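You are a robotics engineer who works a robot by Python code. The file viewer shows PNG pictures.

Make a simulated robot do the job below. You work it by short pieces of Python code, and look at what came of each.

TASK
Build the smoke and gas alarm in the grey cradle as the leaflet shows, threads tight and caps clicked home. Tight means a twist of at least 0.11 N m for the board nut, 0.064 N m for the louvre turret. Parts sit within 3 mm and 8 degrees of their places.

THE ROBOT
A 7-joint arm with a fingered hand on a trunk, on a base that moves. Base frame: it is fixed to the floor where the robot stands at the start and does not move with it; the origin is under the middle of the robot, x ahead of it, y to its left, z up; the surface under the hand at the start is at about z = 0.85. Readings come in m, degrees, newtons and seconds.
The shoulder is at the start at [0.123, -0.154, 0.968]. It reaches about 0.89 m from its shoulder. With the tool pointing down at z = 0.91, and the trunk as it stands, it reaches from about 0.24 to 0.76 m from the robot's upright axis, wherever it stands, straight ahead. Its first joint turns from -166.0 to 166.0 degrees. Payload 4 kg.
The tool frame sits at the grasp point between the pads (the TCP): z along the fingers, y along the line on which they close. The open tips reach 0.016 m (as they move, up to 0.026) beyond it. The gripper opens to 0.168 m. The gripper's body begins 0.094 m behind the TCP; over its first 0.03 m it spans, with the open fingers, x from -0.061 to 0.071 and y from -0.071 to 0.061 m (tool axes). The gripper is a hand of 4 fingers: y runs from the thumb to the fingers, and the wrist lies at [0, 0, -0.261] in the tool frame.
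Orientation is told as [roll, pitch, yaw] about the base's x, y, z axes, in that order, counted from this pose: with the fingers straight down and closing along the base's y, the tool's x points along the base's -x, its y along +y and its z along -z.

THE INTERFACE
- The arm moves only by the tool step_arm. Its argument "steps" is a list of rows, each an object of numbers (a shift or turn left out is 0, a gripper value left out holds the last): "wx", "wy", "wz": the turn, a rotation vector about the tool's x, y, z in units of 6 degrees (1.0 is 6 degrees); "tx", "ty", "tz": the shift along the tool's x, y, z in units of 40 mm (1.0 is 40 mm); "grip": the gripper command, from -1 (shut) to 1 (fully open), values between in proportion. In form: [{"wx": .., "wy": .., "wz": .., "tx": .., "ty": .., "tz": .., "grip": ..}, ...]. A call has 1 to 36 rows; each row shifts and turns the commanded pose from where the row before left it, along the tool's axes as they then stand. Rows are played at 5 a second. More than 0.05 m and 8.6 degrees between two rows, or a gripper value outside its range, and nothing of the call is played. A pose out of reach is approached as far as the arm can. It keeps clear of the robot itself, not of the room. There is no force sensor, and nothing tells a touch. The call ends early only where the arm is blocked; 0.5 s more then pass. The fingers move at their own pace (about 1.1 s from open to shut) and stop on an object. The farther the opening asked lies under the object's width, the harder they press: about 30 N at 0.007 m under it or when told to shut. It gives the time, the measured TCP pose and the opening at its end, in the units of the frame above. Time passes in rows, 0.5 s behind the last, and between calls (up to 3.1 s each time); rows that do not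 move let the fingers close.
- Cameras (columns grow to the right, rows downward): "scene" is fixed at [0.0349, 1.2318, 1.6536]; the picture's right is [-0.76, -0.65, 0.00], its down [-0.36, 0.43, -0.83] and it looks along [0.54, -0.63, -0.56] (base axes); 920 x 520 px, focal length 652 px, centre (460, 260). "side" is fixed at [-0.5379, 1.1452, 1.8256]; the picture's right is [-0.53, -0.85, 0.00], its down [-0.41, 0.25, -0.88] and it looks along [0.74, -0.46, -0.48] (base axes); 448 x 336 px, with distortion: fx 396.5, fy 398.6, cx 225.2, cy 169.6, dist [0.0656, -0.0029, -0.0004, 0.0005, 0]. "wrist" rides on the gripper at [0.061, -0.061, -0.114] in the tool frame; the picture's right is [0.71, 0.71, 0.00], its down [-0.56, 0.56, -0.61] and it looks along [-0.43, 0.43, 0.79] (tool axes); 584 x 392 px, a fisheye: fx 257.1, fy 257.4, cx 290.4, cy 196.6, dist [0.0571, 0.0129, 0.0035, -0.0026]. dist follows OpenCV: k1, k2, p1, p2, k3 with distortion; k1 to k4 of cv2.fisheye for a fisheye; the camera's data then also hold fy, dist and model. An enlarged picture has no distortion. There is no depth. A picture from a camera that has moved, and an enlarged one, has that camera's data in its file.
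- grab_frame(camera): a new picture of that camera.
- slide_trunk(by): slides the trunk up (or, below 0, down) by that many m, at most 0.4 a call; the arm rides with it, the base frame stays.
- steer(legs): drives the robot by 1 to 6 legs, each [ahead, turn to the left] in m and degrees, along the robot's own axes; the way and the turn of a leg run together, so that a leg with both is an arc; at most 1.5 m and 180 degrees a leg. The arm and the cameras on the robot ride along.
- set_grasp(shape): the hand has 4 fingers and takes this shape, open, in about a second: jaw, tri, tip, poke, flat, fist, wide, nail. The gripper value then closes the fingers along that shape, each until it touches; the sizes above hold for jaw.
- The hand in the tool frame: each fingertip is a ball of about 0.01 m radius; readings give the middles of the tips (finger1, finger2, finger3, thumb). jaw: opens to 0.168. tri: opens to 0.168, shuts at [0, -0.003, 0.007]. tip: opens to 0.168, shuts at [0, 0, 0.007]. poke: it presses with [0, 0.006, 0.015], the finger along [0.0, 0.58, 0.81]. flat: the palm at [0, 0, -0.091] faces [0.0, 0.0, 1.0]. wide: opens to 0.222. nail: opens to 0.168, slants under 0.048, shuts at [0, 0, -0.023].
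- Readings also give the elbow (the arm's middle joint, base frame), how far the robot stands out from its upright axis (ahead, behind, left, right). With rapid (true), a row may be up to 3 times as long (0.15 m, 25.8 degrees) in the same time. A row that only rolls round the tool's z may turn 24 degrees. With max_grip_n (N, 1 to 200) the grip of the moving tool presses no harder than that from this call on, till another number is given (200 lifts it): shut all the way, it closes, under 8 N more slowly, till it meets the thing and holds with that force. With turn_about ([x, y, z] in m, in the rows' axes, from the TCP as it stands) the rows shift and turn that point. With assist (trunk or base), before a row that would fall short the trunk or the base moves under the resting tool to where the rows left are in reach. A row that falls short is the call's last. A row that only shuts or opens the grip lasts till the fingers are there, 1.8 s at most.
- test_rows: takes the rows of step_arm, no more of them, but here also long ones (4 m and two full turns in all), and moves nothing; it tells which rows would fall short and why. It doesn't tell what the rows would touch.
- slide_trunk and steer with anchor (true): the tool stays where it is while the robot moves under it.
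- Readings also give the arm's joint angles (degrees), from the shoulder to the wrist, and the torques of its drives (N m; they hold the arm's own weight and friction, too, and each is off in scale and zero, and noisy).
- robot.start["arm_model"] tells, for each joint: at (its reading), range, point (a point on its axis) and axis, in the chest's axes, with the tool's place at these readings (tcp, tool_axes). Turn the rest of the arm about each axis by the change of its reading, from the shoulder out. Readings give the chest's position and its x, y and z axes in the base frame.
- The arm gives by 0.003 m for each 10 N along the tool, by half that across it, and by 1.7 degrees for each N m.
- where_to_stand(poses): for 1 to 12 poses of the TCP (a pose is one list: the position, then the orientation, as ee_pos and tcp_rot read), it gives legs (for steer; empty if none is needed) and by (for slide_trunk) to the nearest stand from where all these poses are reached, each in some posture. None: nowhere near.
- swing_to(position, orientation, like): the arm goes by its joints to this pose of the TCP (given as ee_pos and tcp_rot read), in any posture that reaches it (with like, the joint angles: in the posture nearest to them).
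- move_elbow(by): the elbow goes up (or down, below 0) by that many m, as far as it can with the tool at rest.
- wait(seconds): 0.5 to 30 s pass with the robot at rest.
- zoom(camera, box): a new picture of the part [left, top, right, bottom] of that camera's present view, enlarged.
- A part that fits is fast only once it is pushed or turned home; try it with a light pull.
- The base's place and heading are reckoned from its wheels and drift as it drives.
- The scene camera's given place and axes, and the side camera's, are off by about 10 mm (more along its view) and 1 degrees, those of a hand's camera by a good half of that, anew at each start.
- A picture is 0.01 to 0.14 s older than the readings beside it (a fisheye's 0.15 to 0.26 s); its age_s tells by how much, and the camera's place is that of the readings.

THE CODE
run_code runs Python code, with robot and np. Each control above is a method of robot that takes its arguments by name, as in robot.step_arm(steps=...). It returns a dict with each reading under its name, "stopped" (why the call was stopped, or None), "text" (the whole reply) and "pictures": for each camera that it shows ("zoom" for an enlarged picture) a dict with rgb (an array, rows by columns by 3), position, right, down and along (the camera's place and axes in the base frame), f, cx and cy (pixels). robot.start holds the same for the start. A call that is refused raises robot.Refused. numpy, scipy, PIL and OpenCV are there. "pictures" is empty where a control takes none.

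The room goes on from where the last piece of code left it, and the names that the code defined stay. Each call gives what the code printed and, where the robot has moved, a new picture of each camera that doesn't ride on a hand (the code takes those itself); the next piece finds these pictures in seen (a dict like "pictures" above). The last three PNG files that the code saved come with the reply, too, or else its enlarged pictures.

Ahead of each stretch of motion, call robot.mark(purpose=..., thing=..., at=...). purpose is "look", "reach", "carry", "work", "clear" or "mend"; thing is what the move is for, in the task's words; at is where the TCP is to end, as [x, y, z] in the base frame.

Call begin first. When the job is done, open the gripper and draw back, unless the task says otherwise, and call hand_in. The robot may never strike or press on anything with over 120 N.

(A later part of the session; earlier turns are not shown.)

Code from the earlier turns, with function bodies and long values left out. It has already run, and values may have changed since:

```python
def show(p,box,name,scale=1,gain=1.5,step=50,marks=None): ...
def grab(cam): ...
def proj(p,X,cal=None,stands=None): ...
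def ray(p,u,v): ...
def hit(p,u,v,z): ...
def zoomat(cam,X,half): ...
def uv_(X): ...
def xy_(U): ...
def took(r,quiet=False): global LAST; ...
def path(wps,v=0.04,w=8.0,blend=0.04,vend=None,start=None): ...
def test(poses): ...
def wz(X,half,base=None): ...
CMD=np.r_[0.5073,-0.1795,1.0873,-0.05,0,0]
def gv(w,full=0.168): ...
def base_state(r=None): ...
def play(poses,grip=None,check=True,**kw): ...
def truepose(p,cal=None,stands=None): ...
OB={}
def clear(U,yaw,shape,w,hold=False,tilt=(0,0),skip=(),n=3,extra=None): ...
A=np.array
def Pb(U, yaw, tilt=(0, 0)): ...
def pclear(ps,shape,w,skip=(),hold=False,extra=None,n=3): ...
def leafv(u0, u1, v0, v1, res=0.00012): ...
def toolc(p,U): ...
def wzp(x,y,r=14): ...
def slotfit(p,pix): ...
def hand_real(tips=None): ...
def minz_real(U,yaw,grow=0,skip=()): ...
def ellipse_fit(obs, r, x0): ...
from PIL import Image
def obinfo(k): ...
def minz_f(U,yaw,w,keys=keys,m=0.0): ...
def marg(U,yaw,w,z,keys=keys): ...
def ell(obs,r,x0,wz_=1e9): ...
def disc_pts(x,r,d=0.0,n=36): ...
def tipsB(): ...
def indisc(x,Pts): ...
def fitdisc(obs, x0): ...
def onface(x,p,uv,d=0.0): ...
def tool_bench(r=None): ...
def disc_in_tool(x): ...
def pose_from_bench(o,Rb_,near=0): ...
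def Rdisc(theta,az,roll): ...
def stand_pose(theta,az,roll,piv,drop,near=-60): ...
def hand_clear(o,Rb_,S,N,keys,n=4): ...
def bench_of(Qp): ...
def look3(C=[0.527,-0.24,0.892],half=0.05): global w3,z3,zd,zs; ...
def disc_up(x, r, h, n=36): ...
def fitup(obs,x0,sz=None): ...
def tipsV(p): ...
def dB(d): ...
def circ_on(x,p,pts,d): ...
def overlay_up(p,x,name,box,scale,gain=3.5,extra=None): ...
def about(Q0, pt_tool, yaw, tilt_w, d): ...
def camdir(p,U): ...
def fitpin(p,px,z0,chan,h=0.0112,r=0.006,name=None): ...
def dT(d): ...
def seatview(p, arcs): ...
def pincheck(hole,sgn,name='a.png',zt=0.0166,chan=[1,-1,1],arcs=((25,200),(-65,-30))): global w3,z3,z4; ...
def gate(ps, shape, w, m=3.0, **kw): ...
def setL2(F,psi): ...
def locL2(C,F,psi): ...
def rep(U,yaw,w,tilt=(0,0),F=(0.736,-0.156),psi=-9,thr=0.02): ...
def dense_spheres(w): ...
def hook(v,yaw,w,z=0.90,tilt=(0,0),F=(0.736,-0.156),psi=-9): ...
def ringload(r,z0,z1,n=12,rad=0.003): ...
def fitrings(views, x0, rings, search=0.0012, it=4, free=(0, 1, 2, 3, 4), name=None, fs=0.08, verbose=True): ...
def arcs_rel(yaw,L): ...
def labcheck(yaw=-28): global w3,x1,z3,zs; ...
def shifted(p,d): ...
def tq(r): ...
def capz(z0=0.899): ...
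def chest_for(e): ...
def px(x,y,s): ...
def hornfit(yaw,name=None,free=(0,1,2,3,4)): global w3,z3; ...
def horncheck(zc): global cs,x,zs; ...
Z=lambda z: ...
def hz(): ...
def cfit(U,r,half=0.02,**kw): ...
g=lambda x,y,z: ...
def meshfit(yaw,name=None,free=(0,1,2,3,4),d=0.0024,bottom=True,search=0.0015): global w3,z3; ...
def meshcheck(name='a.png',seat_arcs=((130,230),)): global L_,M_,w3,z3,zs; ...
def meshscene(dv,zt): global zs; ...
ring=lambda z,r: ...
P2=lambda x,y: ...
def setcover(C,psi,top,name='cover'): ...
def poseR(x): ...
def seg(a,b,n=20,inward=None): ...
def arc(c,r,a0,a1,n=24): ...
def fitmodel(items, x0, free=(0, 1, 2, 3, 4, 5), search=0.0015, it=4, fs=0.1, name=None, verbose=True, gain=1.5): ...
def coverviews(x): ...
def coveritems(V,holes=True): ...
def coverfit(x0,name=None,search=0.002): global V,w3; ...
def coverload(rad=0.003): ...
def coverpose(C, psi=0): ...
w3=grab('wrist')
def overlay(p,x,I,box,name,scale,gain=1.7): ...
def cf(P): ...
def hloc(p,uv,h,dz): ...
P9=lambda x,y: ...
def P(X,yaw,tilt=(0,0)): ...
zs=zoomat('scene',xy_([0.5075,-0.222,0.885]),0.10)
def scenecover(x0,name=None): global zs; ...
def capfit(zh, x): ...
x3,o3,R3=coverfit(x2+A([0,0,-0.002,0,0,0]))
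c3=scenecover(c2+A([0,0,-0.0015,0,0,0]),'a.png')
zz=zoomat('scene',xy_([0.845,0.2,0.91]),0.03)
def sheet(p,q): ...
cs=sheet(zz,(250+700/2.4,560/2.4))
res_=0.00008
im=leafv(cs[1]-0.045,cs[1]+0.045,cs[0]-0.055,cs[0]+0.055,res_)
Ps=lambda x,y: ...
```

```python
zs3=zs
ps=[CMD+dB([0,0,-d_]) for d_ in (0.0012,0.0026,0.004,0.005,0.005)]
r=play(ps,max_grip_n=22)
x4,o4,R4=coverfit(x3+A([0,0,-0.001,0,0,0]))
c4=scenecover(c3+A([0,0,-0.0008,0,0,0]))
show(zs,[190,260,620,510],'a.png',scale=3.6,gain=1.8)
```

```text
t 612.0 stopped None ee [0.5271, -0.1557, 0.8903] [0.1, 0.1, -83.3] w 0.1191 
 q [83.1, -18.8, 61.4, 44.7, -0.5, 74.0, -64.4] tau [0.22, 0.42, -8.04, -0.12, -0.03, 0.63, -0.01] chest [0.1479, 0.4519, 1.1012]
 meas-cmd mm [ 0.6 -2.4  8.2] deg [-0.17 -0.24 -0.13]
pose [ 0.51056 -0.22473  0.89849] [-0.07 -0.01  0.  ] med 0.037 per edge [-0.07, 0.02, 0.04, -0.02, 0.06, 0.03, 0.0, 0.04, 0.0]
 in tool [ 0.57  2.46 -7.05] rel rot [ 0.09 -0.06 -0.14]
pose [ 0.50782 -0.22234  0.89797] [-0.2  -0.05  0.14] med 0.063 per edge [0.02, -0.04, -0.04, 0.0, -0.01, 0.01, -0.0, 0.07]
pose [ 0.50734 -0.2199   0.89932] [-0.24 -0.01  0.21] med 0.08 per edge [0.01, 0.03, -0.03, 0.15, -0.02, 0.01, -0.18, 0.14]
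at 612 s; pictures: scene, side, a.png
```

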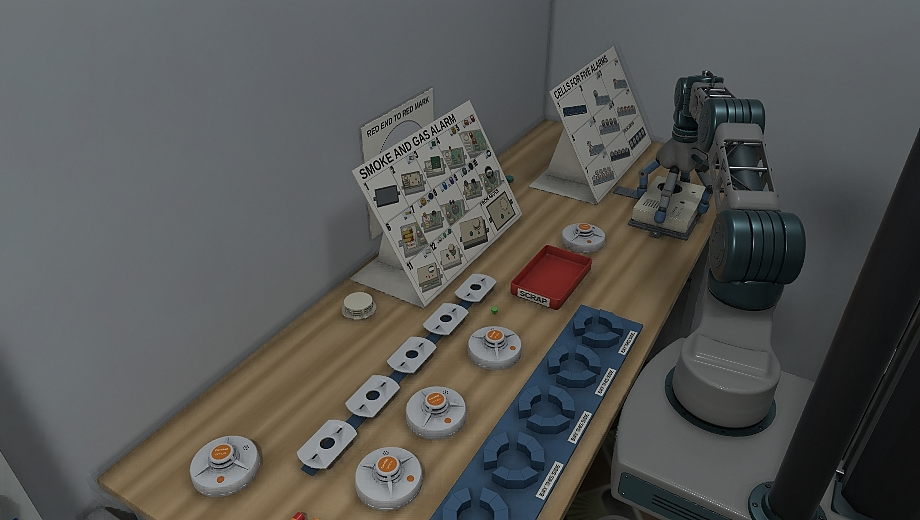

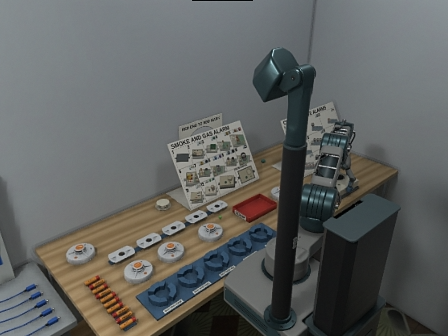

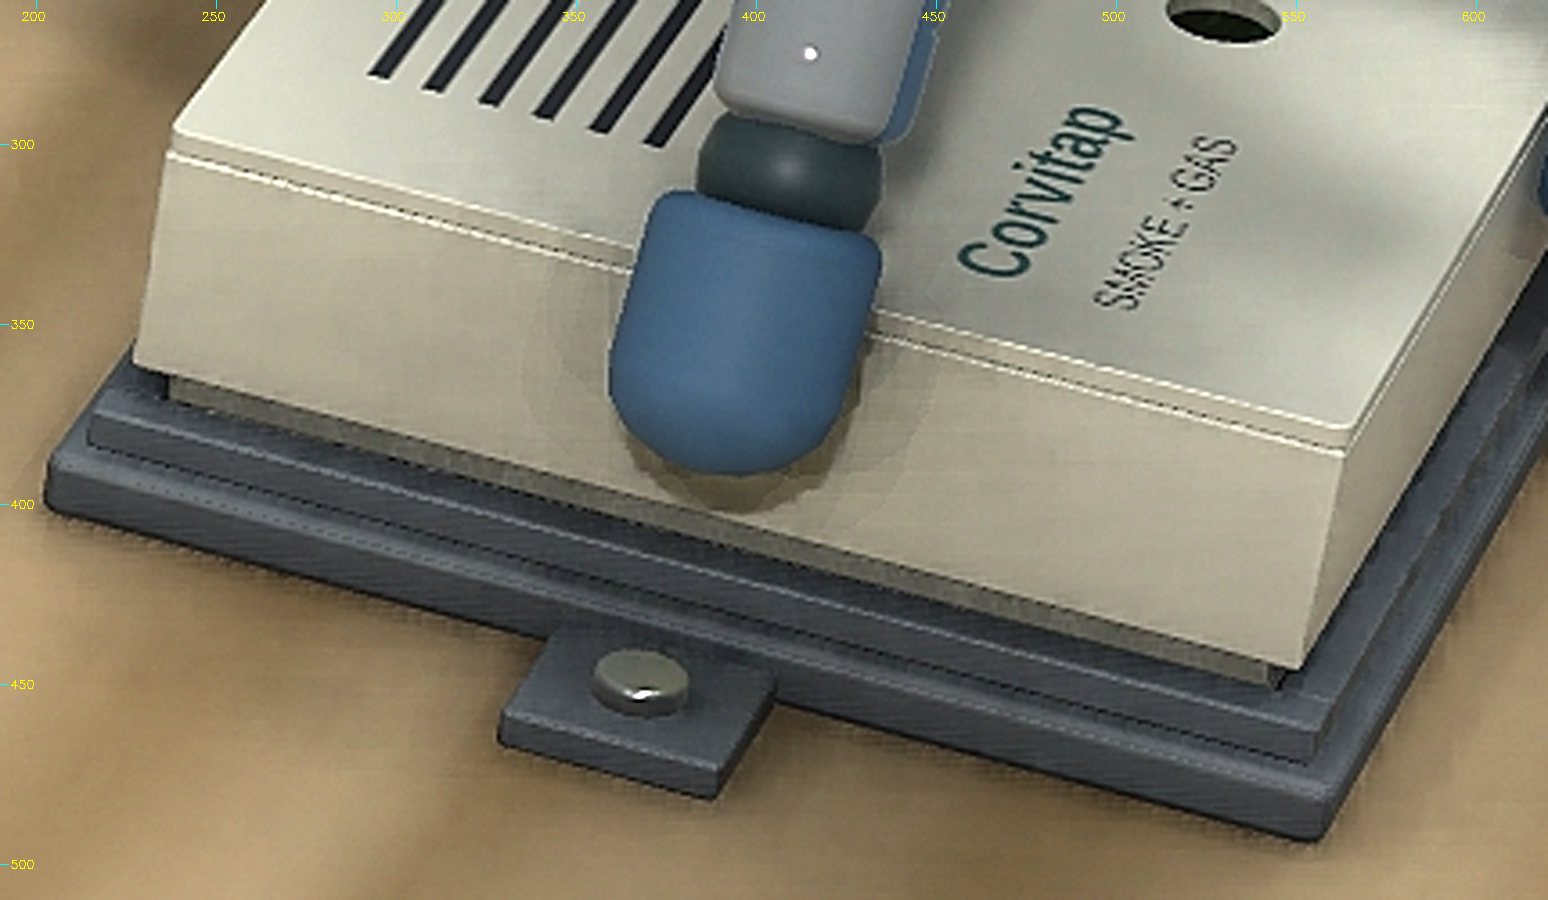

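```python
zs4=zs; zh4=wz(xy_(x4[:3]+A([0.0175,-0.0446,0])),0.036,w3)
Qpress=CMD.copy()
ps=[CMD+dB([0,0,d_]) for d_ in (0.002,0.005,0.008,0.010,0.0113,0.012,0.012)]
r=play(ps)
x5,o5,R5=coverfit(x4)
c5=scenecover(c4)
zh5=wz(xy_(x5[:3]+A([0.0175,-0.0446,0])),0.036,w3)
Image.fromarray(np.hstack([show(z_,[0,50,584,450],None,scale=1.5,gain=2.2) for z_ in (zh4,zh5)])).save('a.png')
Image.fromarray(np.hstack([show(z_,[360,120,560,240],None,scale=4.5,gain=1.8) for z_ in (zs4,zs)])).save('b.png')
```

```text
t 613.7 stopped None ee [0.5271, -0.1557, 0.8913] [0.1, 0.5, -83.4] w 0.1192 
 q [82.9, -18.5, 61.0, 44.8, -0.6, 74.5, -64.3] tau [1.1, 0.23, -18.75, -5.49, -0.01, 0.95, 0.07] chest [0.1481, 0.4502, 1.1015]
 meas-cmd mm [ 0.6 -2.4 -2.8] deg [-0.27  0.16 -0.08]
pose [ 0.51001 -0.22387  0.89767] [-0.02 -0.08 -0.05] med 0.034 per edge [-0.03, 0.02, 0.03, -0.0, 0.05, 0.02, 0.0, -0.0, 0.0]
 in tool [ 0.63  2.54 -6.14] rel rot [ 0.   -0.4  -0.13]
pose [ 0.50784 -0.22235  0.89799] [-0.2  -0.04  0.15] med 0.069 per edge [0.02, -0.04, -0.03, 0.0, -0.0, -0.0, -0.0, 0.08]
pose [ 0.50735 -0.2199   0.89933] [-0.25  0.01  0.22] med 0.076 per edge [0.03, 0.05, -0.04, 0.17, -0.0, 0.04, -0.17, 0.13]
at 614 s; pictures: scene, side, a.png, b.png
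```

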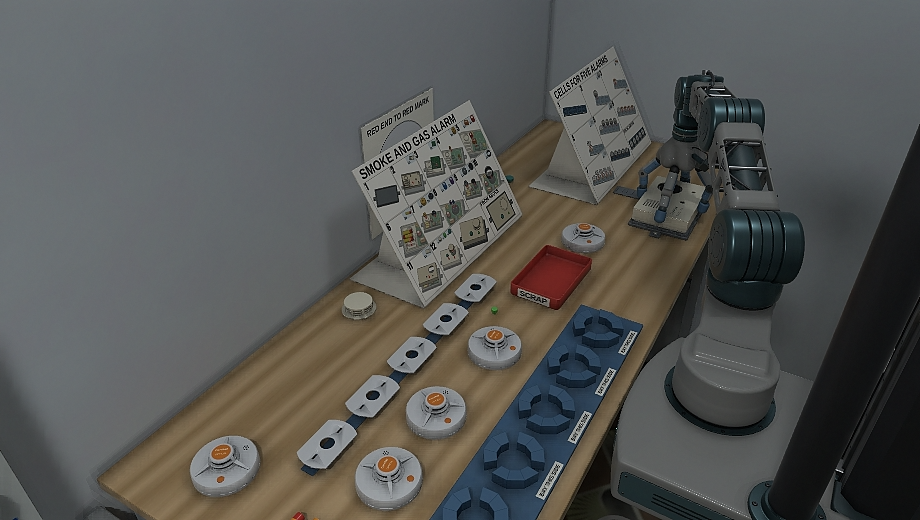

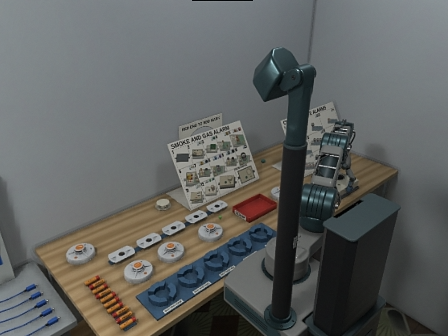

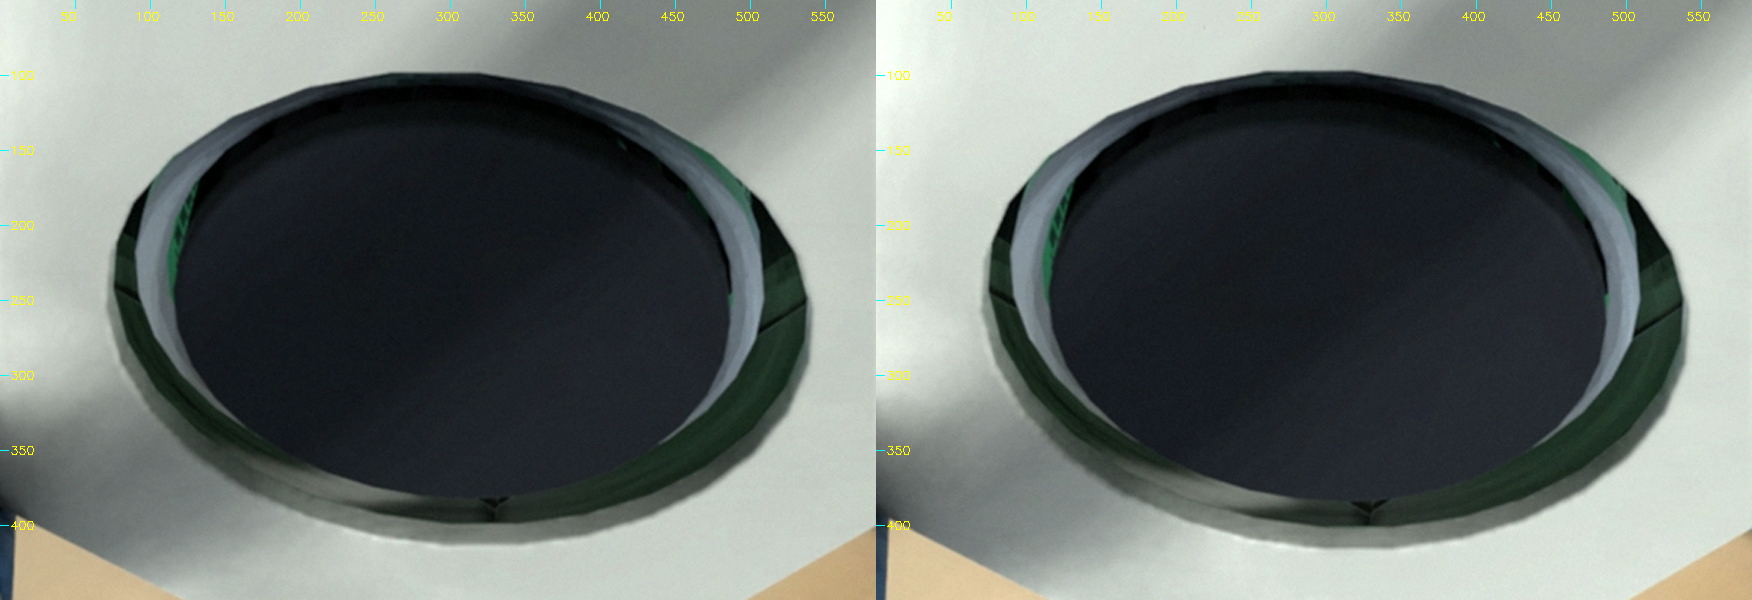

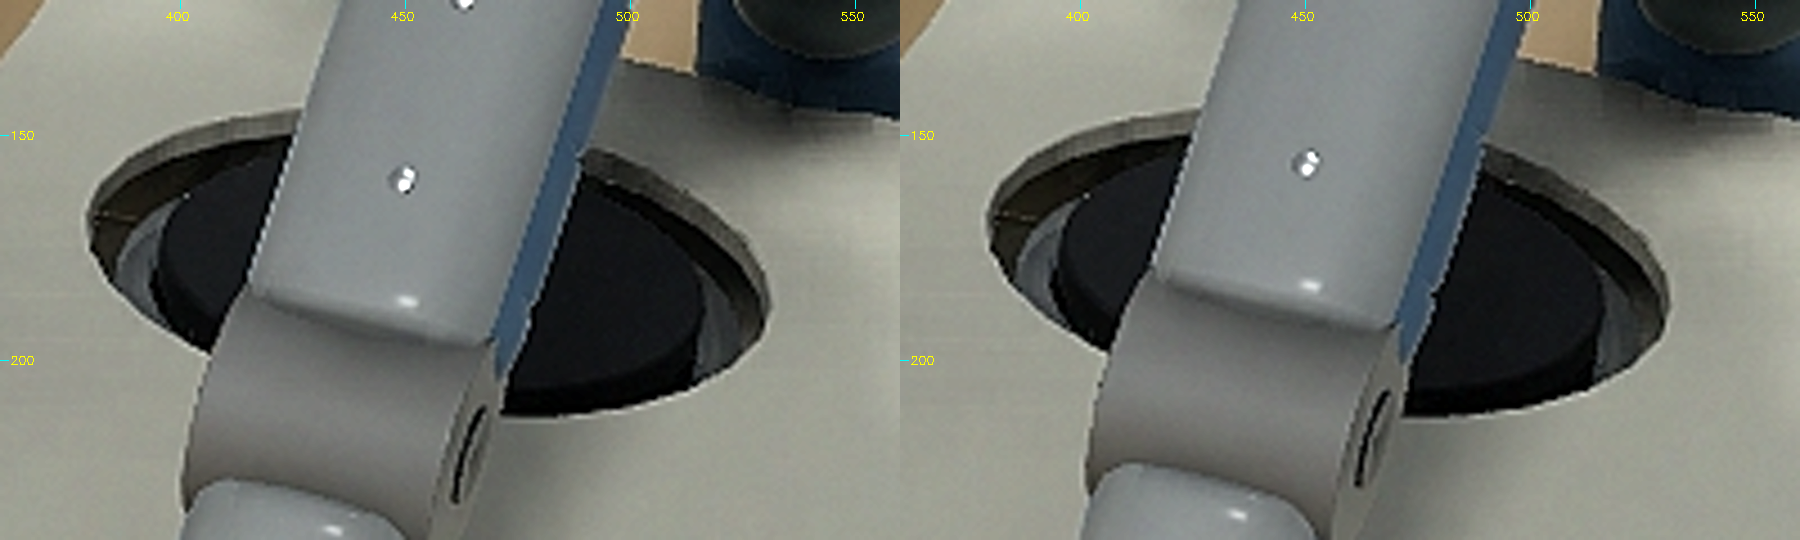

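```python
r=play([CMD+dB([0,0,d_]) for d_ in (0.0007,0.0012,0.0012)])
x6,o6,R6=coverfit(x5)
c6=scenecover(c5)
zh6=wz(xy_(x6[:3]+A([0.0175,-0.0446,0])),0.036,w3)
Image.fromarray(np.hstack([show(z_,[0,50,584,450],None,scale=1.5,gain=2.2) for z_ in (zh5,zh6)])).save('a.png')
```

```text
t 614.4 stopped None ee [0.528, -0.1549, 0.8929] [0.1, 0.5, -83.4] w 0.1191 
 q [82.9, -18.5, 61.0, 44.9, -0.7, 74.5, -64.3] tau [1.12, 0.23, -19.95, -6.39, 0.11, 1.01, 0.0] chest [0.1482, 0.4501, 1.1015]
 meas-cmd mm [ 1.5 -1.6 -2.4] deg [-0.27  0.16 -0.08]
pose [ 0.51005 -0.22391  0.89768] [-0.02 -0.1  -0.05] med 0.034 per edge [-0.03, 0.04, 0.0, -0.0, 0.08, 0.02, -0.0, 0.0, -0.0]
 in tool [ 0.63  2.57 -6.07] rel rot [-0.01 -0.42 -0.12]
pose [ 0.50786 -0.22251  0.89791] [-0.2  -0.05  0.14] med 0.069 per edge [0.02, -0.03, -0.03, 0.0, -0.01, 0.01, -0.01, 0.08]
pose [ 0.50735 -0.2199   0.89934] [-0.25  0.01  0.22] med 0.075 per edge [0.03, 0.04, -0.04, 0.18, -0.03, 0.04, -0.2, 0.11]
at 614 s; pictures: scene, side, a.png
```

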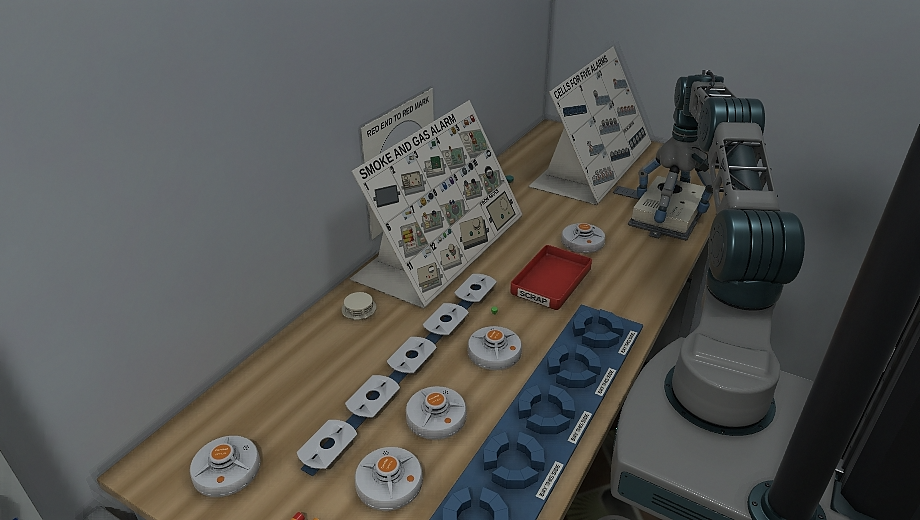

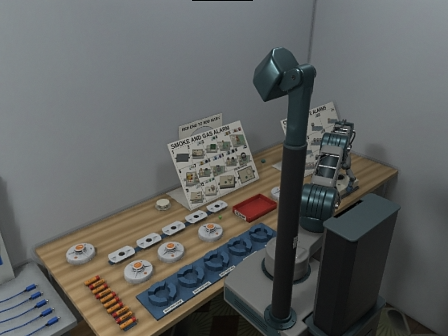

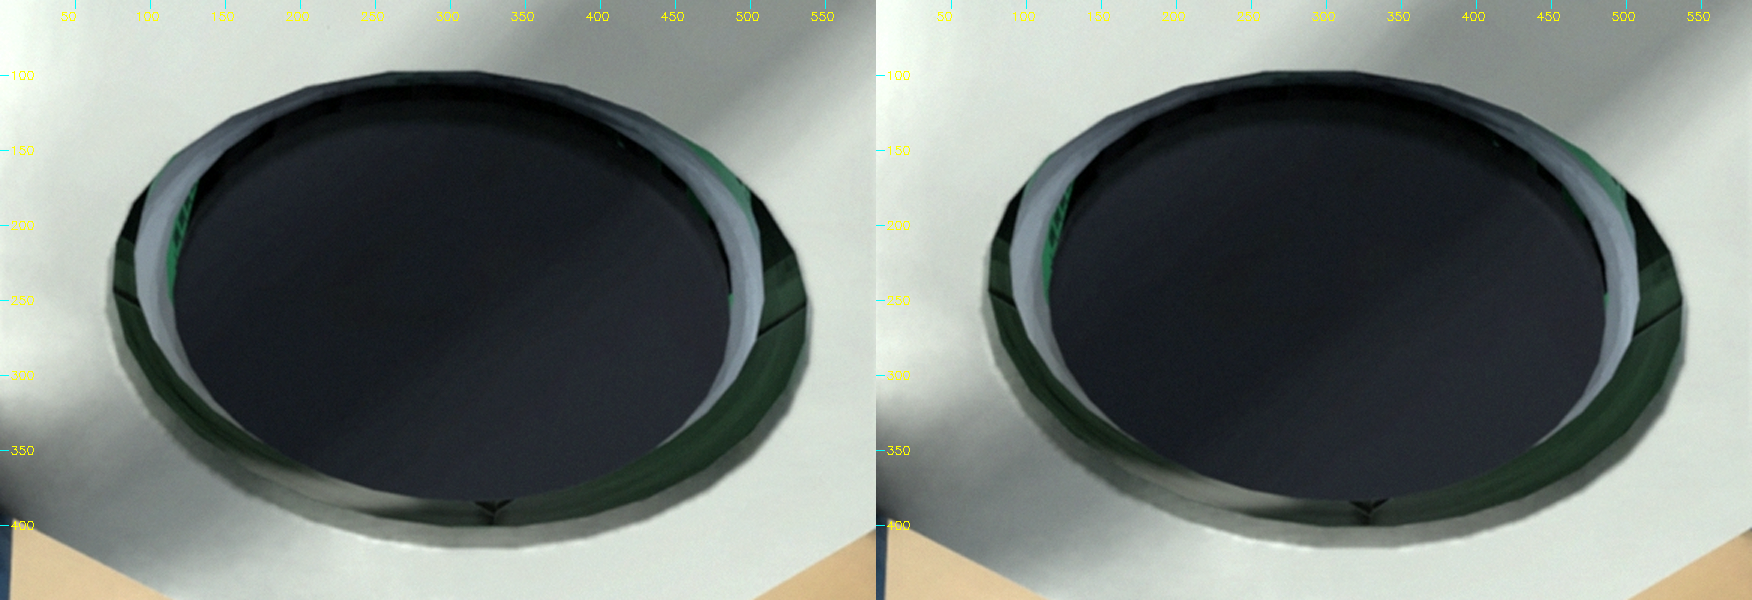

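```python
r=play([CMD+dB([0,0,d_]) for d_ in (0.0007,0.0007)])
x7,o7,R7=coverfit(x6)
c7=scenecover(c6)
zh7=wz(xy_(x7[:3]+A([0.0175,-0.0446,0])),0.036,w3)
Image.fromarray(np.hstack([show(z_,[0,50,584,450],None,scale=1.5,gain=2.2) for z_ in (zh6,zh7)])).save('a.png')
```

```text
t 614.9 stopped None ee [0.528, -0.1549, 0.893] [0.1, 0.6, -83.4] w 0.1191 
 q [82.9, -18.4, 61.0, 44.9, -0.7, 74.5, -64.3] tau [0.98, 0.15, -20.97, -6.84, 0.05, 1.02, 0.02] chest [0.1483, 0.4499, 1.1014]
 meas-cmd mm [ 1.5 -1.6 -3. ] deg [-0.27  0.26 -0.07]
pose [ 0.51001 -0.22397  0.89775] [-0.02 -0.06 -0.05] med 0.039 per edge [-0.08, 0.04, 0.04, -0.02, 0.07, 0.03, -0.01, -0.02, -0.0]
 in tool [ 0.62  2.57 -5.99] rel rot [ 0.02 -0.46 -0.12]
pose [ 0.50786 -0.22245  0.89794] [-0.2  -0.04  0.15] med 0.043 per edge [0.0, -0.03, -0.03, 0.0, -0.02, -0.0, -0.0, 0.08]
pose [ 0.50735 -0.2199   0.89934] [-0.25  0.02  0.23] med 0.08 per edge [0.04, 0.03, -0.04, 0.19, -0.01, 0.04, -0.21, 0.13]
at 615 s; pictures: scene, side, a.png
```

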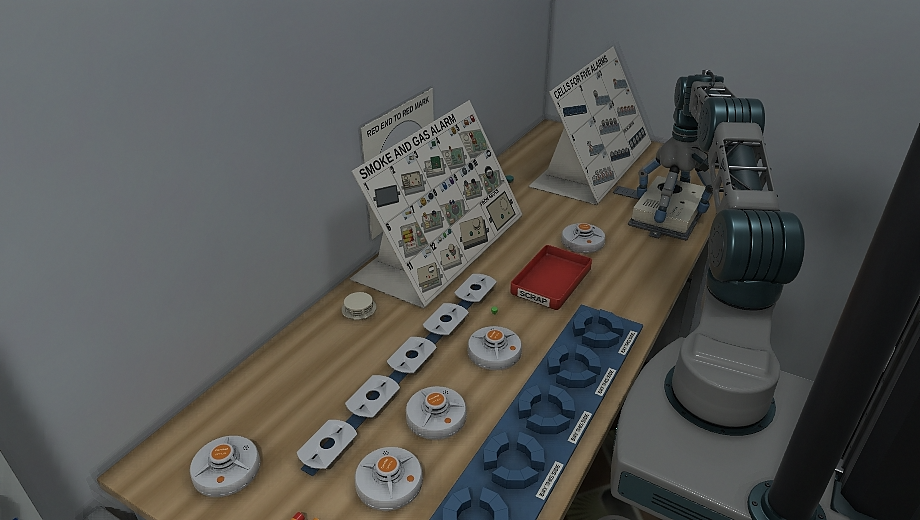

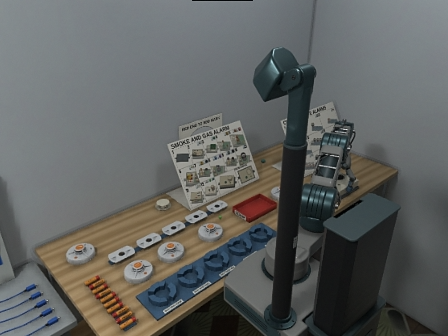

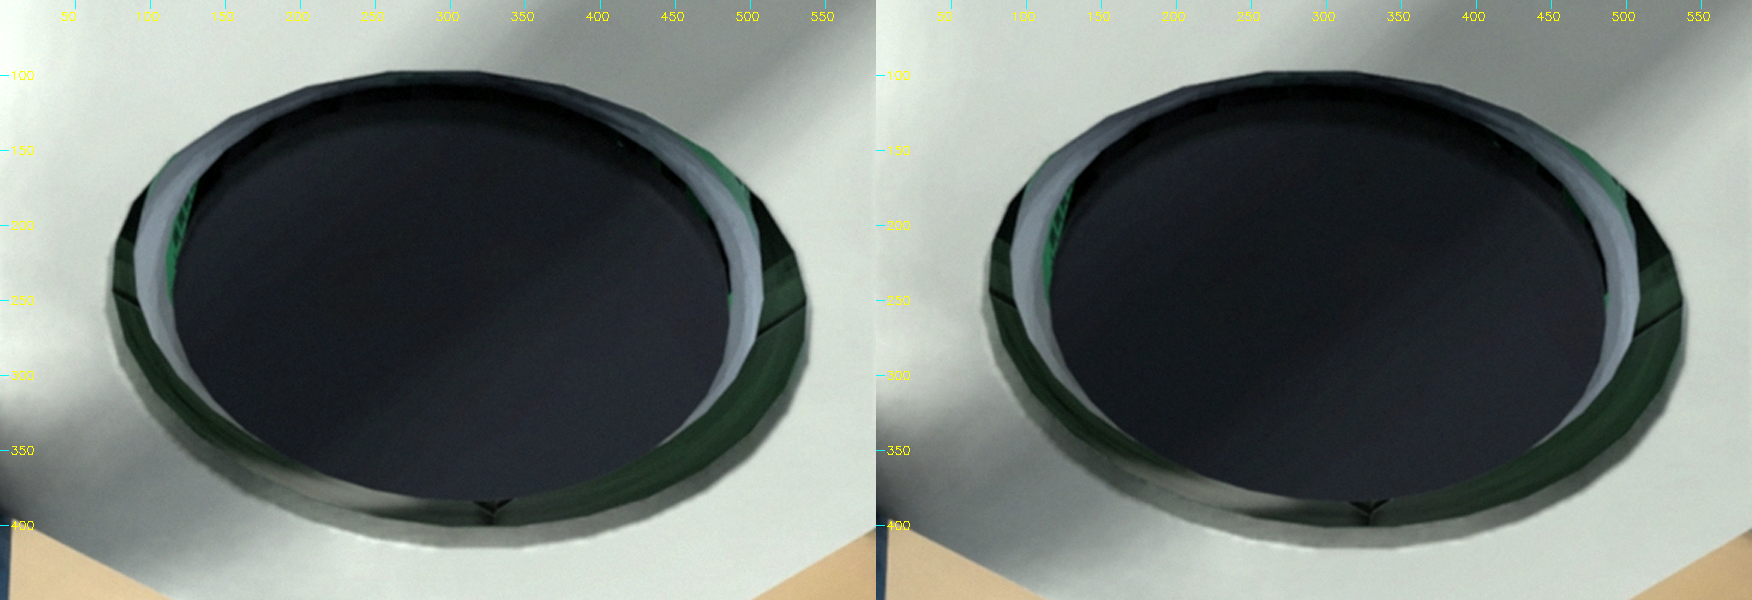

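```python
COV=x7.copy()
zt=zoomat('scene',xy_([0.925,0.451,0.865]),0.05); show(zt,[200,60,720,460],'a.png',scale=2.6,gain=1.5)
zt2=zoomat('side',xy_([0.925,0.451,0.865]),0.05); show(zt2,[0,0,2000,2000],'b.png',scale=2.6,gain=1.5)
zg=zoomat('scene',xy_([0.694,0.3246,0.857]),0.02); show(zg,[380,200,540,320],'c.png',scale=8,gain=1.5)
```

```text
play (poses, grip=None, quiet=False, **kw)
at 615 s; pictures: a.png, b.png, c.png
```

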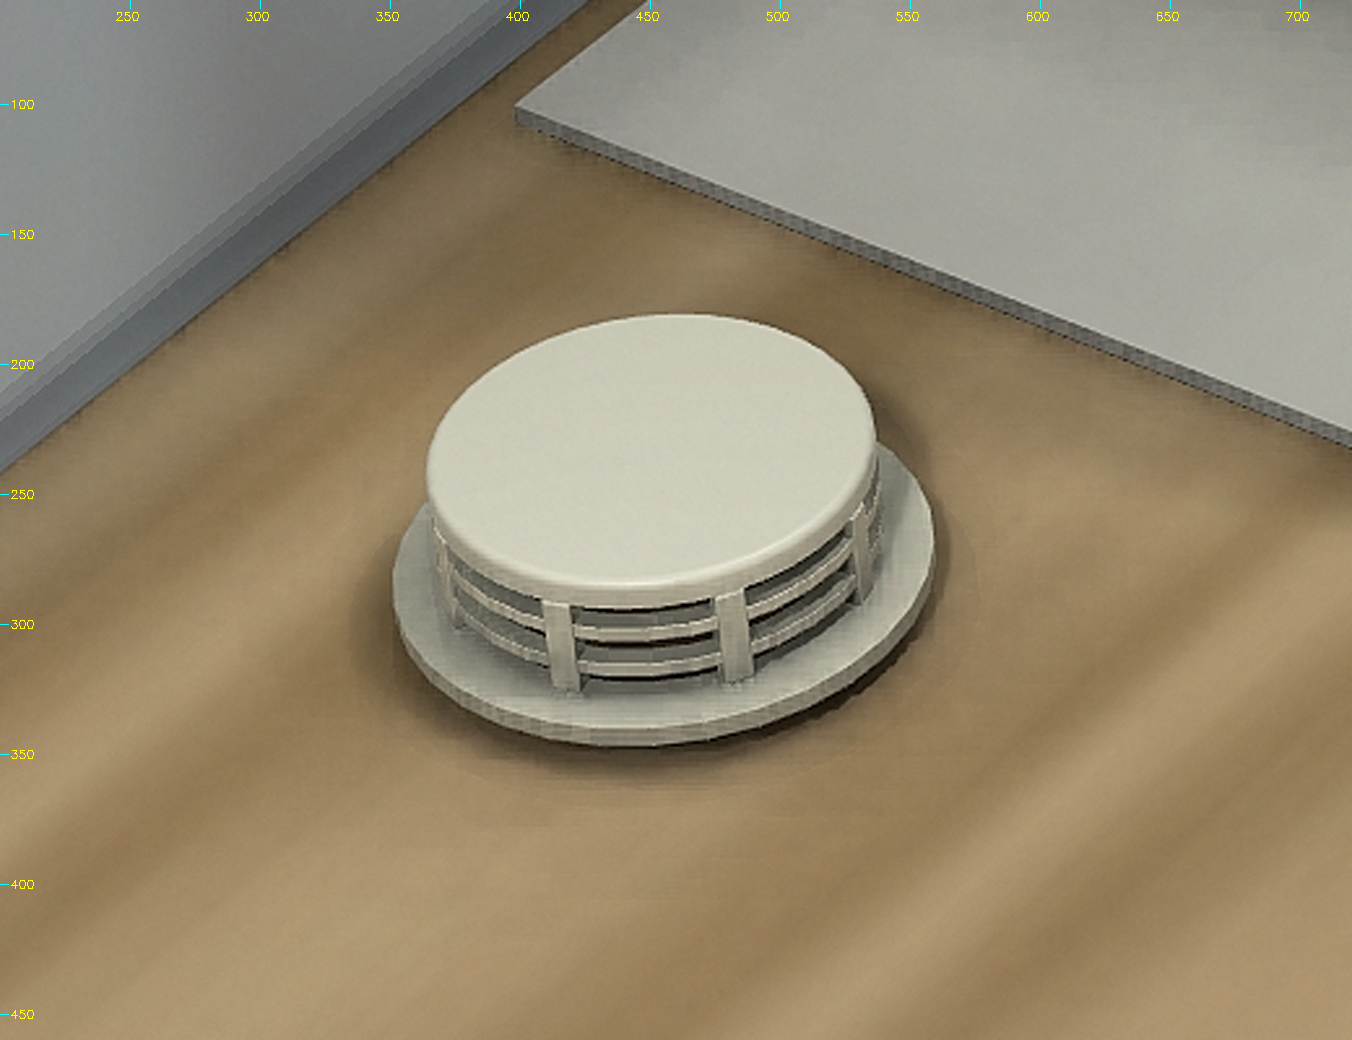

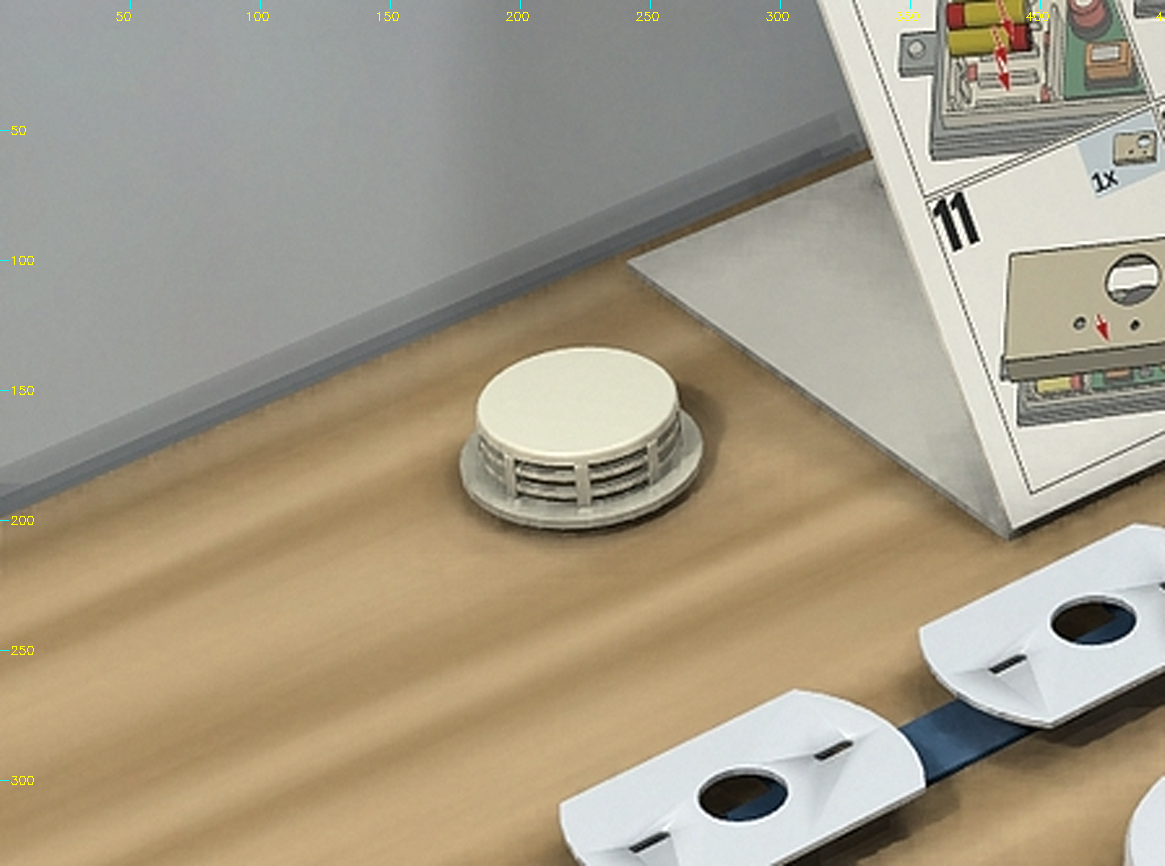

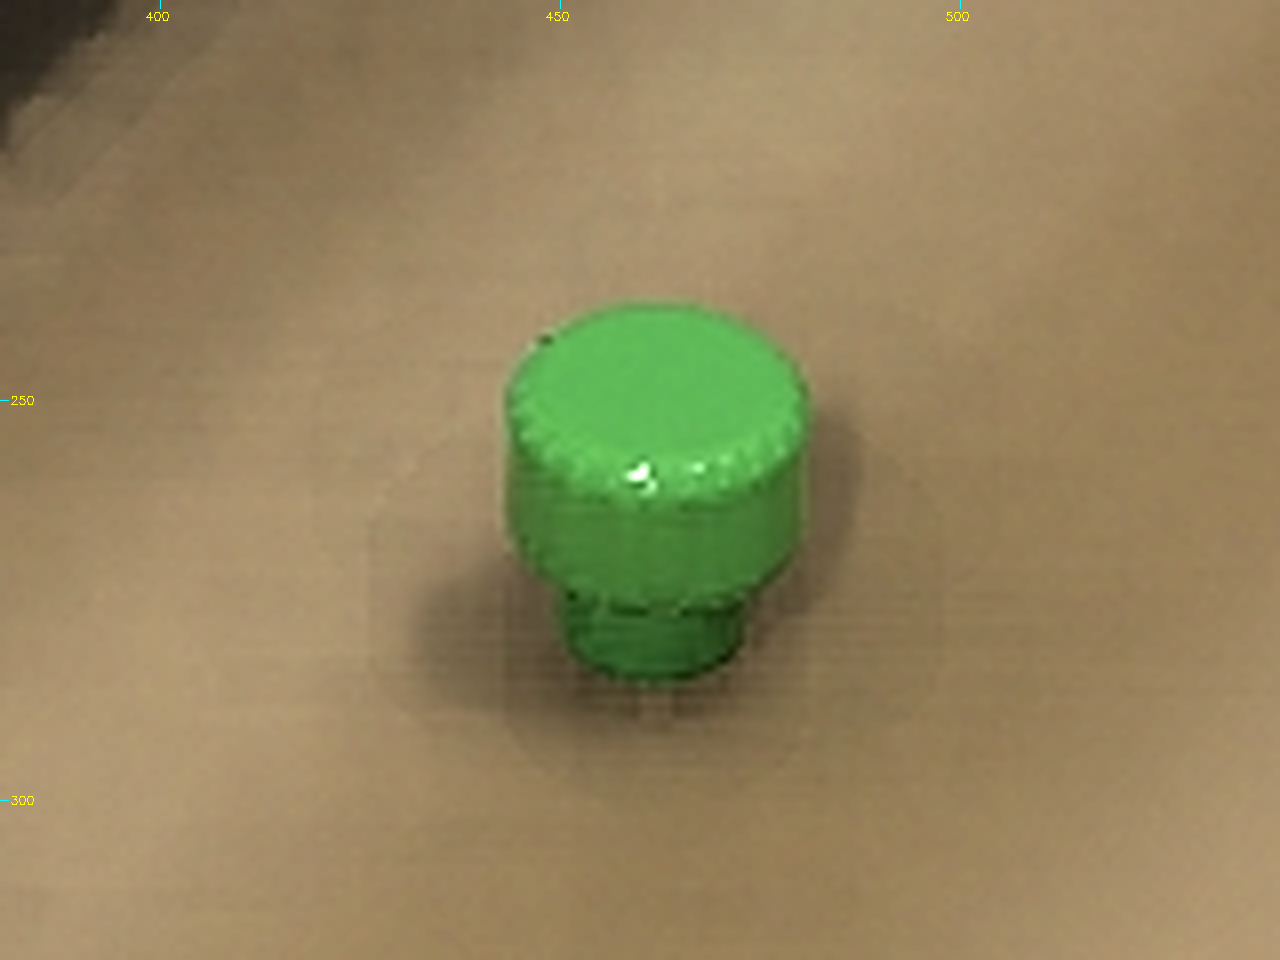

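```python
Pt=lambda x,y:((x+.5)/2.6-.5+200,(y+.5)/2.6-.5+60)
topp=[(427,470),(450,405),(520,350),(600,321),(680,314),(760,325),(830,360),(870,410),(873,460),(830,525),(740,570),(630,584),(520,567),(450,525)]
flp=[(410,525),(393,590),(410,640),(470,690),(550,718),(640,727),(740,713),(840,667),(905,605),(933,530),(918,480),(885,445)]
flb=[(420,672),(480,714),(550,738),(640,746),(740,733),(840,686),(905,622)]
for z_ in (0.872,0.874,0.876,0.878): print('top',z_,cf(A([uv_(hit(zt,*Pt(*q_),z_))[:2] for q_ in topp])))
for z_ in (0.856,0.858,0.860): print('fl',z_,cf(A([uv_(hit(zt,*Pt(*q_),z_))[:2] for q_ in flp])))
for z_ in (0.853,0.855,0.857): print('flb',z_,cf(A([uv_(hit(zt,*Pt(*q_),z_))[:2] for q_ in flb])))
P2=lambda x,y:px(x,y,2.6)
top2=[(476,410),(495,375),(545,352),(590,347),(640,357),(672,380),(678,402),(660,430),(615,452),(565,457),(510,447),(483,428)]
for z_ in (0.872,0.874,0.876,0.878): print('side top',z_,cf(A([uv_(hit(zt2,*P2(*q_),z_))[:2] for q_ in top2])))
print('foot corner',uv_(hit(zt,*Pt(516,120),0.8515)),uv_(hit(zt2,*P2(630,266),0.8515)))
print('L1 FL corner',uv_(hit(zt2,*P2(1012,540),0.8515)))
print('posts',[np.degrees(np.arctan2(*(uv_(hit(zt,*Pt(*q_),0.8585))[:2]-[0.925,0.451])[::-1])).round(0) for q_ in ((567,690),(738,682),(865,600))])
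```

```text
top 0.872 (array([0.93219336, 0.44694653]), np.float64(0.027964790406031847))
top 0.874 (array([0.93042219, 0.44889132]), np.float64(0.027893614848593734))
top 0.876 (array([0.92865102, 0.4508361 ]), np.float64(0.02782243929111601))
top 0.878 (array([0.92687985, 0.45278089]), np.float64(0.027751263733647384))
fl 0.856 (array([0.9313677 , 0.44818399]), np.float64(0.03389587935609853))
fl 0.858 (array([0.92963394, 0.45008688]), np.float64(0.033811329638805294))
fl 0.86 (array([0.92790017, 0.45198978]), np.float64(0.03372677992152404))
flb 0.853 (array([0.93106461, 0.44931052]), np.float64(0.03310447305800019))
flb 0.855 (array([0.92933806, 0.45120351]), np.float64(0.033022205233431925))
flb 0.857 (array([0.92761151, 0.45309651]), np.float64(0.03293993740890106))
side top 0.872 (array([0.93353713, 0.44826843]), np.float64(0.02831960589415569))
side top 0.874 (array([0.93088508, 0.44989309]), np.float64(0.028260342509981315))
side top 0.876 (array([0.92823304, 0.45151775]), np.float64(0.028201079125818998))
side top 0.878 (array([0.92558099, 0.45314241]), np.float64(0.028141815741653524))
foot corner [1.01111257 0.37896624 0.8515    ] [1.01169357 0.37802534 0.8515    ]
L1 FL corner [0.82108978 0.3818723  0.8515    ]
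posts [np.float64(94.0), np.float64(142.0), np.float64(-166.0)]
at 615 s; pictures: none, as the robot has not moved
```

```python
TU=A([0.929,0.451,0.876])
del OB['turret']
setcover([0.5078,-0.2223],-0.1,0.898)
for yaw in range(-180,180,10):
    print(yaw,[clear(TU+A([0,0,dz_]),yaw,'jaw',0.074,n=1)[0] for dz_ in (0.002,0.02,0.04)])
for k_ in ('L1','L1s','L1f'): 
    print(k_,[float(OB[k_](A([[0.90,v_,1.0]]))[0].round(4)) for v_ in (0.40,0.42)])
print(base_state())
```

```text
-180 [(2.0, 'back', 'cam'), (2.0, 'back', 'cam'), (2.0, 'back', 'cam')]
-170 [(12.2, 'back', 'cam'), (12.2, 'back', 'cam'), (12.2, 'back', 'cam')]
-160 [(14.0, 'back', 'f13'), (14.0, 'back', 'f13'), (14.0, 'back', 'f13')]
-150 [(17.3, 'back', 'f13'), (16.1, 'L1', 'palm'), (15.7, 'L1', 'palm')]
-140 [(18.7, 'L1', 'palm'), (15.1, 'L1', 'palm'), (13.4, 'L1', 'palm')]
-130 [(17.6, 'L1', 'f33'), (14.7, 'L1', 'f33'), (12.9, 'L1', 'palm')]
-120 [(15.1, 'L1', 'f33'), (9.2, 'L1', 'f33'), (5.7, 'L1', 'f33')]
-110 [(18.8, 'L1', 'f33'), (10.7, 'L1', 'f33'), (2.9, 'L1', 'f33')]
-100 [(17.1, 'back', 'f23'), (15.3, 'L1', 'palm'), (8.3, 'L1', 'f33')]
-90 [(13.9, 'back', 'f23'), (13.9, 'back', 'f23'), (12.8, 'L1', 'palm')]
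-80 [(12.9, 'back', 'f23'), (12.9, 'back', 'f23'), (12.9, 'back', 'f23')]
-70 [(14.0, 'back', 'f23'), (14.0, 'back', 'f23'), (14.0, 'back', 'f23')]
-60 [(17.3, 'back', 'f23'), (16.1, 'L1', 'palm'), (15.7, 'L1', 'palm')]
-50 [(18.7, 'L1', 'palm'), (15.1, 'L1', 'palm'), (13.4, 'L1', 'palm')]
-40 [(17.6, 'L1', 'th3'), (14.7, 'L1', 'th3'), (12.9, 'L1', 'palm')]
-30 [(15.1, 'L1', 'th3'), (9.2, 'L1', 'th3'), (5.7, 'L1', 'th3')]
-20 [(18.8, 'L1', 'th3'), (10.7, 'L1', 'th3'), (2.9, 'L1', 'th3')]
-10 [(17.1, 'back', 'f33'), (15.3, 'L1', 'palm'), (8.3, 'L1', 'th3')]
0 [(13.9, 'back', 'f33'), (13.9, 'back', 'f33'), (12.8, 'L1', 'palm')]
10 [(4.7, 'L1', 'cam'), (12.9, 'back', 'f33'), (12.9, 'back', 'f33')]
20 [(-8.0, 'L1', 'cam'), (1.0, 'L1', 'cam'), (11.0, 'L1', 'cam')]
30 [(-19.9, 'L1', 'cam'), (-10.8, 'L1', 'cam'), (-0.8, 'L1', 'cam')]
40 [(-19.3, 'L1', 'cam'), (-23.7, 'L1', 'cam'), (-13.7, 'L1', 'cam')]
50 [(-5.8, 'L1', 'cam'), (-14.9, 'L1', 'cam'), (-24.9, 'L1', 'cam')]
60 [(7.8, 'L1', 'cam'), (-1.2, 'L1', 'cam'), (-11.2, 'L1', 'cam')]
70 [(18.8, 'L1', 'f13'), (10.7, 'L1', 'f13'), (2.2, 'L1', 'cam')]
80 [(17.1, 'back', 'th3'), (15.3, 'L1', 'palm'), (8.3, 'L1', 'f13')]
90 [(13.9, 'back', 'th3'), (13.9, 'back', 'th3'), (12.8, 'L1', 'palm')]
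100 [(11.8, 'back', 'cam'), (11.8, 'back', 'cam'), (11.8, 'back', 'cam')]
110 [(1.7, 'back', 'cam'), (1.7, 'back', 'cam'), (1.7, 'back', 'cam')]
120 [(-6.2, 'back', 'cam'), (-6.2, 'back', 'cam'), (-6.2, 'back', 'cam')]
130 [(-11.5, 'back', 'cam'), (-11.5, 'back', 'cam'), (-11.5, 'back', 'cam')]
140 [(-14.2, 'back', 'cam'), (-14.2, 'back', 'cam'), (-14.2, 'back', 'cam')]
150 [(-14.1, 'back', 'cam'), (-14.1, 'back', 'cam'), (-14.1, 'back', 'cam')]
160 [(-11.3, 'back', 'cam'), (-11.3, 'back', 'cam'), (-11.3, 'back', 'cam')]
170 [(-5.9, 'back', 'cam'), (-5.9, 'back', 'cam'), (-5.9, 'back', 'cam')]
L1 [0.024, 0.044]
L1s [0.1122, 0.131]
L1f [0.1467, 0.151]
(array([0.1483, 0.4499, 1.1014]), 6.2)
at 615 s; pictures: none, as the robot has not moved
```

```python
Qn=CMD+dB([0,0,-0.002]); U0=bench_of(Qn)[0]
wps=[Qn+dB([0,0,0.065]),Pb([0.60,0.10,0.985],-68),Pb([0.775,0.485,0.965],-55)]
ps=path(wps,v=0.045,w=8,blend=0.04,start=Qn); print(len(ps))
ps=[Qn,Qn]+ps
print(pclear(ps[2:6],'tip',0.142,n=4)); 
try: gate(ps,'tip',0.142,m=3,skip=('cover',))
except Exception as e: print(e)
print(test(ps))
print(clear([0.775,0.485,0.965],-55,'jaw',0.168))
```

```text
20
[(7.7, 'cover', 'f29', 0), (26.2, 'wallF', 'f29', 0), (27.2, 'wallN', 'th9', 0), (27.5, 'nut1', 'f29', 0)]
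clearance [(13.4, 'wallF', 'f29', 3), (14.9, 'cradle', 'f29', 3), (14.9, 'wallN', 'th9', 3)]
every row is in reach
fingertips at the last pose, as now bent (base frame): [[0.652, 0.671, 0.963], [0.769, 0.62, 0.957], [0.763, 0.494, 0.964], [0.651, 0.546, 0.958]]
{'stopped': None, 'text': 'every row is in reach\nfingertips at the last pose, as now bent (base frame): [[0.652, 0.671, 0.963], [0.769, 0.62, 0.957], [0.763, 0.494, 0.964], [0.651, 0.546, 0.958]]', 'every row is in reach': '', 'fingertips at the last pose, as now bent (base frame)': [[0.652, 0.671, 0.963], [0.769, 0.62, 0.957], [0.763, 0.494, 0.964], [0.651, 0.546, 0.958]], 'pictures': {}}
[(43.3, 'L1', 'f39'), (63.9, 'A4t', 'th9'), (74.4, 'A4', 'th9')]
at 615 s; pictures: scene, side
```

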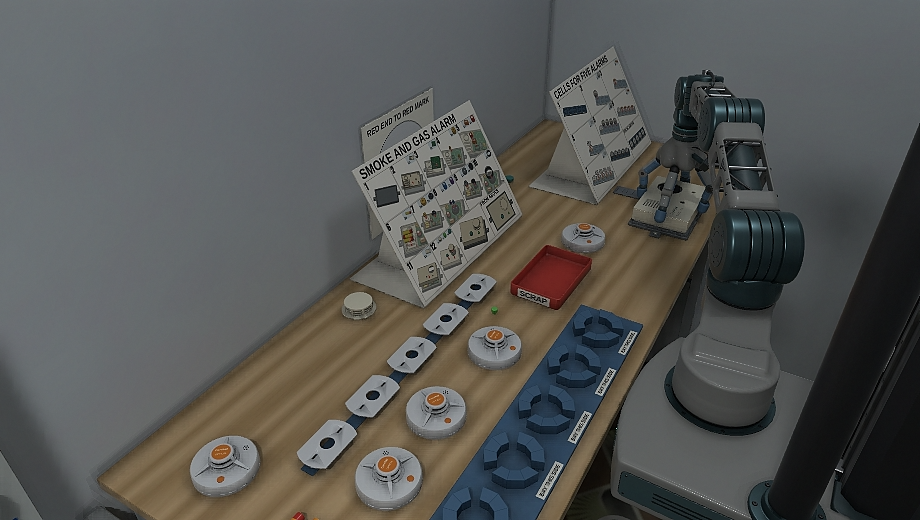

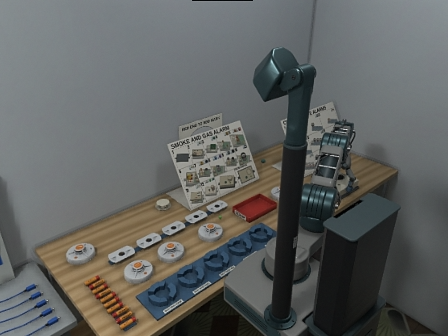

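```python
Ql=Pb(U0+A([0.002,0.006,0.06]),-79)
ps=[Qn,Qn]+path([Qn+dB([0,0,0.035]),Ql],v=0.03,blend=0.01,start=Qn)
gs=[None]+[gv(0.142)]*(len(ps)-1)
print(pclear(ps[2:],'tip',0.142,n=4), clear(U0+A([0.002,0.006,0.06]),-79,'jaw',0.168))
gate(ps,'tip',0.142,m=3)
robot.mark(purpose='clear',thing='cover',at=[float(a) for a in xy_(U0+A([0.002,0.006,0.06]))])
r=play(ps,grip=gs)
robot.mark(purpose='reach',thing='louvre turret',at=[float(a) for a in xy_(TU)])
r=took(robot.set_grasp(shape='jaw'))
c8=scenecover(c7,'a.png')
wC=grab('wrist'); show(wC,[0,0,584,392],'b.png',scale=2,gain=1.2)
```

```text
[(6.3, 'cover', 'f29', 0), (20.5, 'wallF', 'f29', 0), (21.7, 'wallN', 'th9', 0), (24.2, 'nut1', 'f29', 0)] [(39.3, 'cover', 'f39'), (44.1, 'labS', 'f39'), (46.4, 'meshS', 'f39')]
clearance [(6.3, 'cover', 'f29', 0), (13.4, 'wallF', 'f29', 3), (14.9, 'cradle', 'f29', 3)]
t 617.1 stopped None ee [0.5278, -0.1468, 0.9547] [0.2, -0.1, -81.8] w 0.1415 
 q [81.7, -17.4, 54.7, 44.1, -0.7, 81.1, -65.5] tau [0.54, -0.1, -17.15, -6.17, -0.03, -0.02, 0.03] chest [0.1477, 0.4508, 1.1016]
 meas-cmd mm [0.1 0.3 0.7] deg [ 0.07 -0.07 -0.21]
t 618.0 stopped None ee [0.5278, -0.147, 0.9542] [0.1, 0.1, -81.9] w 0.1669 
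 q [81.7, -17.3, 54.8, 44.0, -0.8, 81.1, -65.5] tau [0.36, 0.04, -17.62, -5.97, -0.01, -0.04, 0.0] chest [0.1478, 0.4507, 1.1016]
pose [ 0.50783 -0.22227  0.89804] [-0.2  -0.02  0.16] med 0.055 per edge [0.03, -0.04, -0.03, 0.02, 0.01, 0.0, 0.0, 0.07]
pose [ 0.50735 -0.2199   0.89934] [-0.24  0.02  0.23] med 0.082 per edge [0.03, 0.06, -0.04, 0.15, 0.02, 0.02, -0.16, 0.15]
at 618 s; pictures: scene, side, a.png, b.png
```

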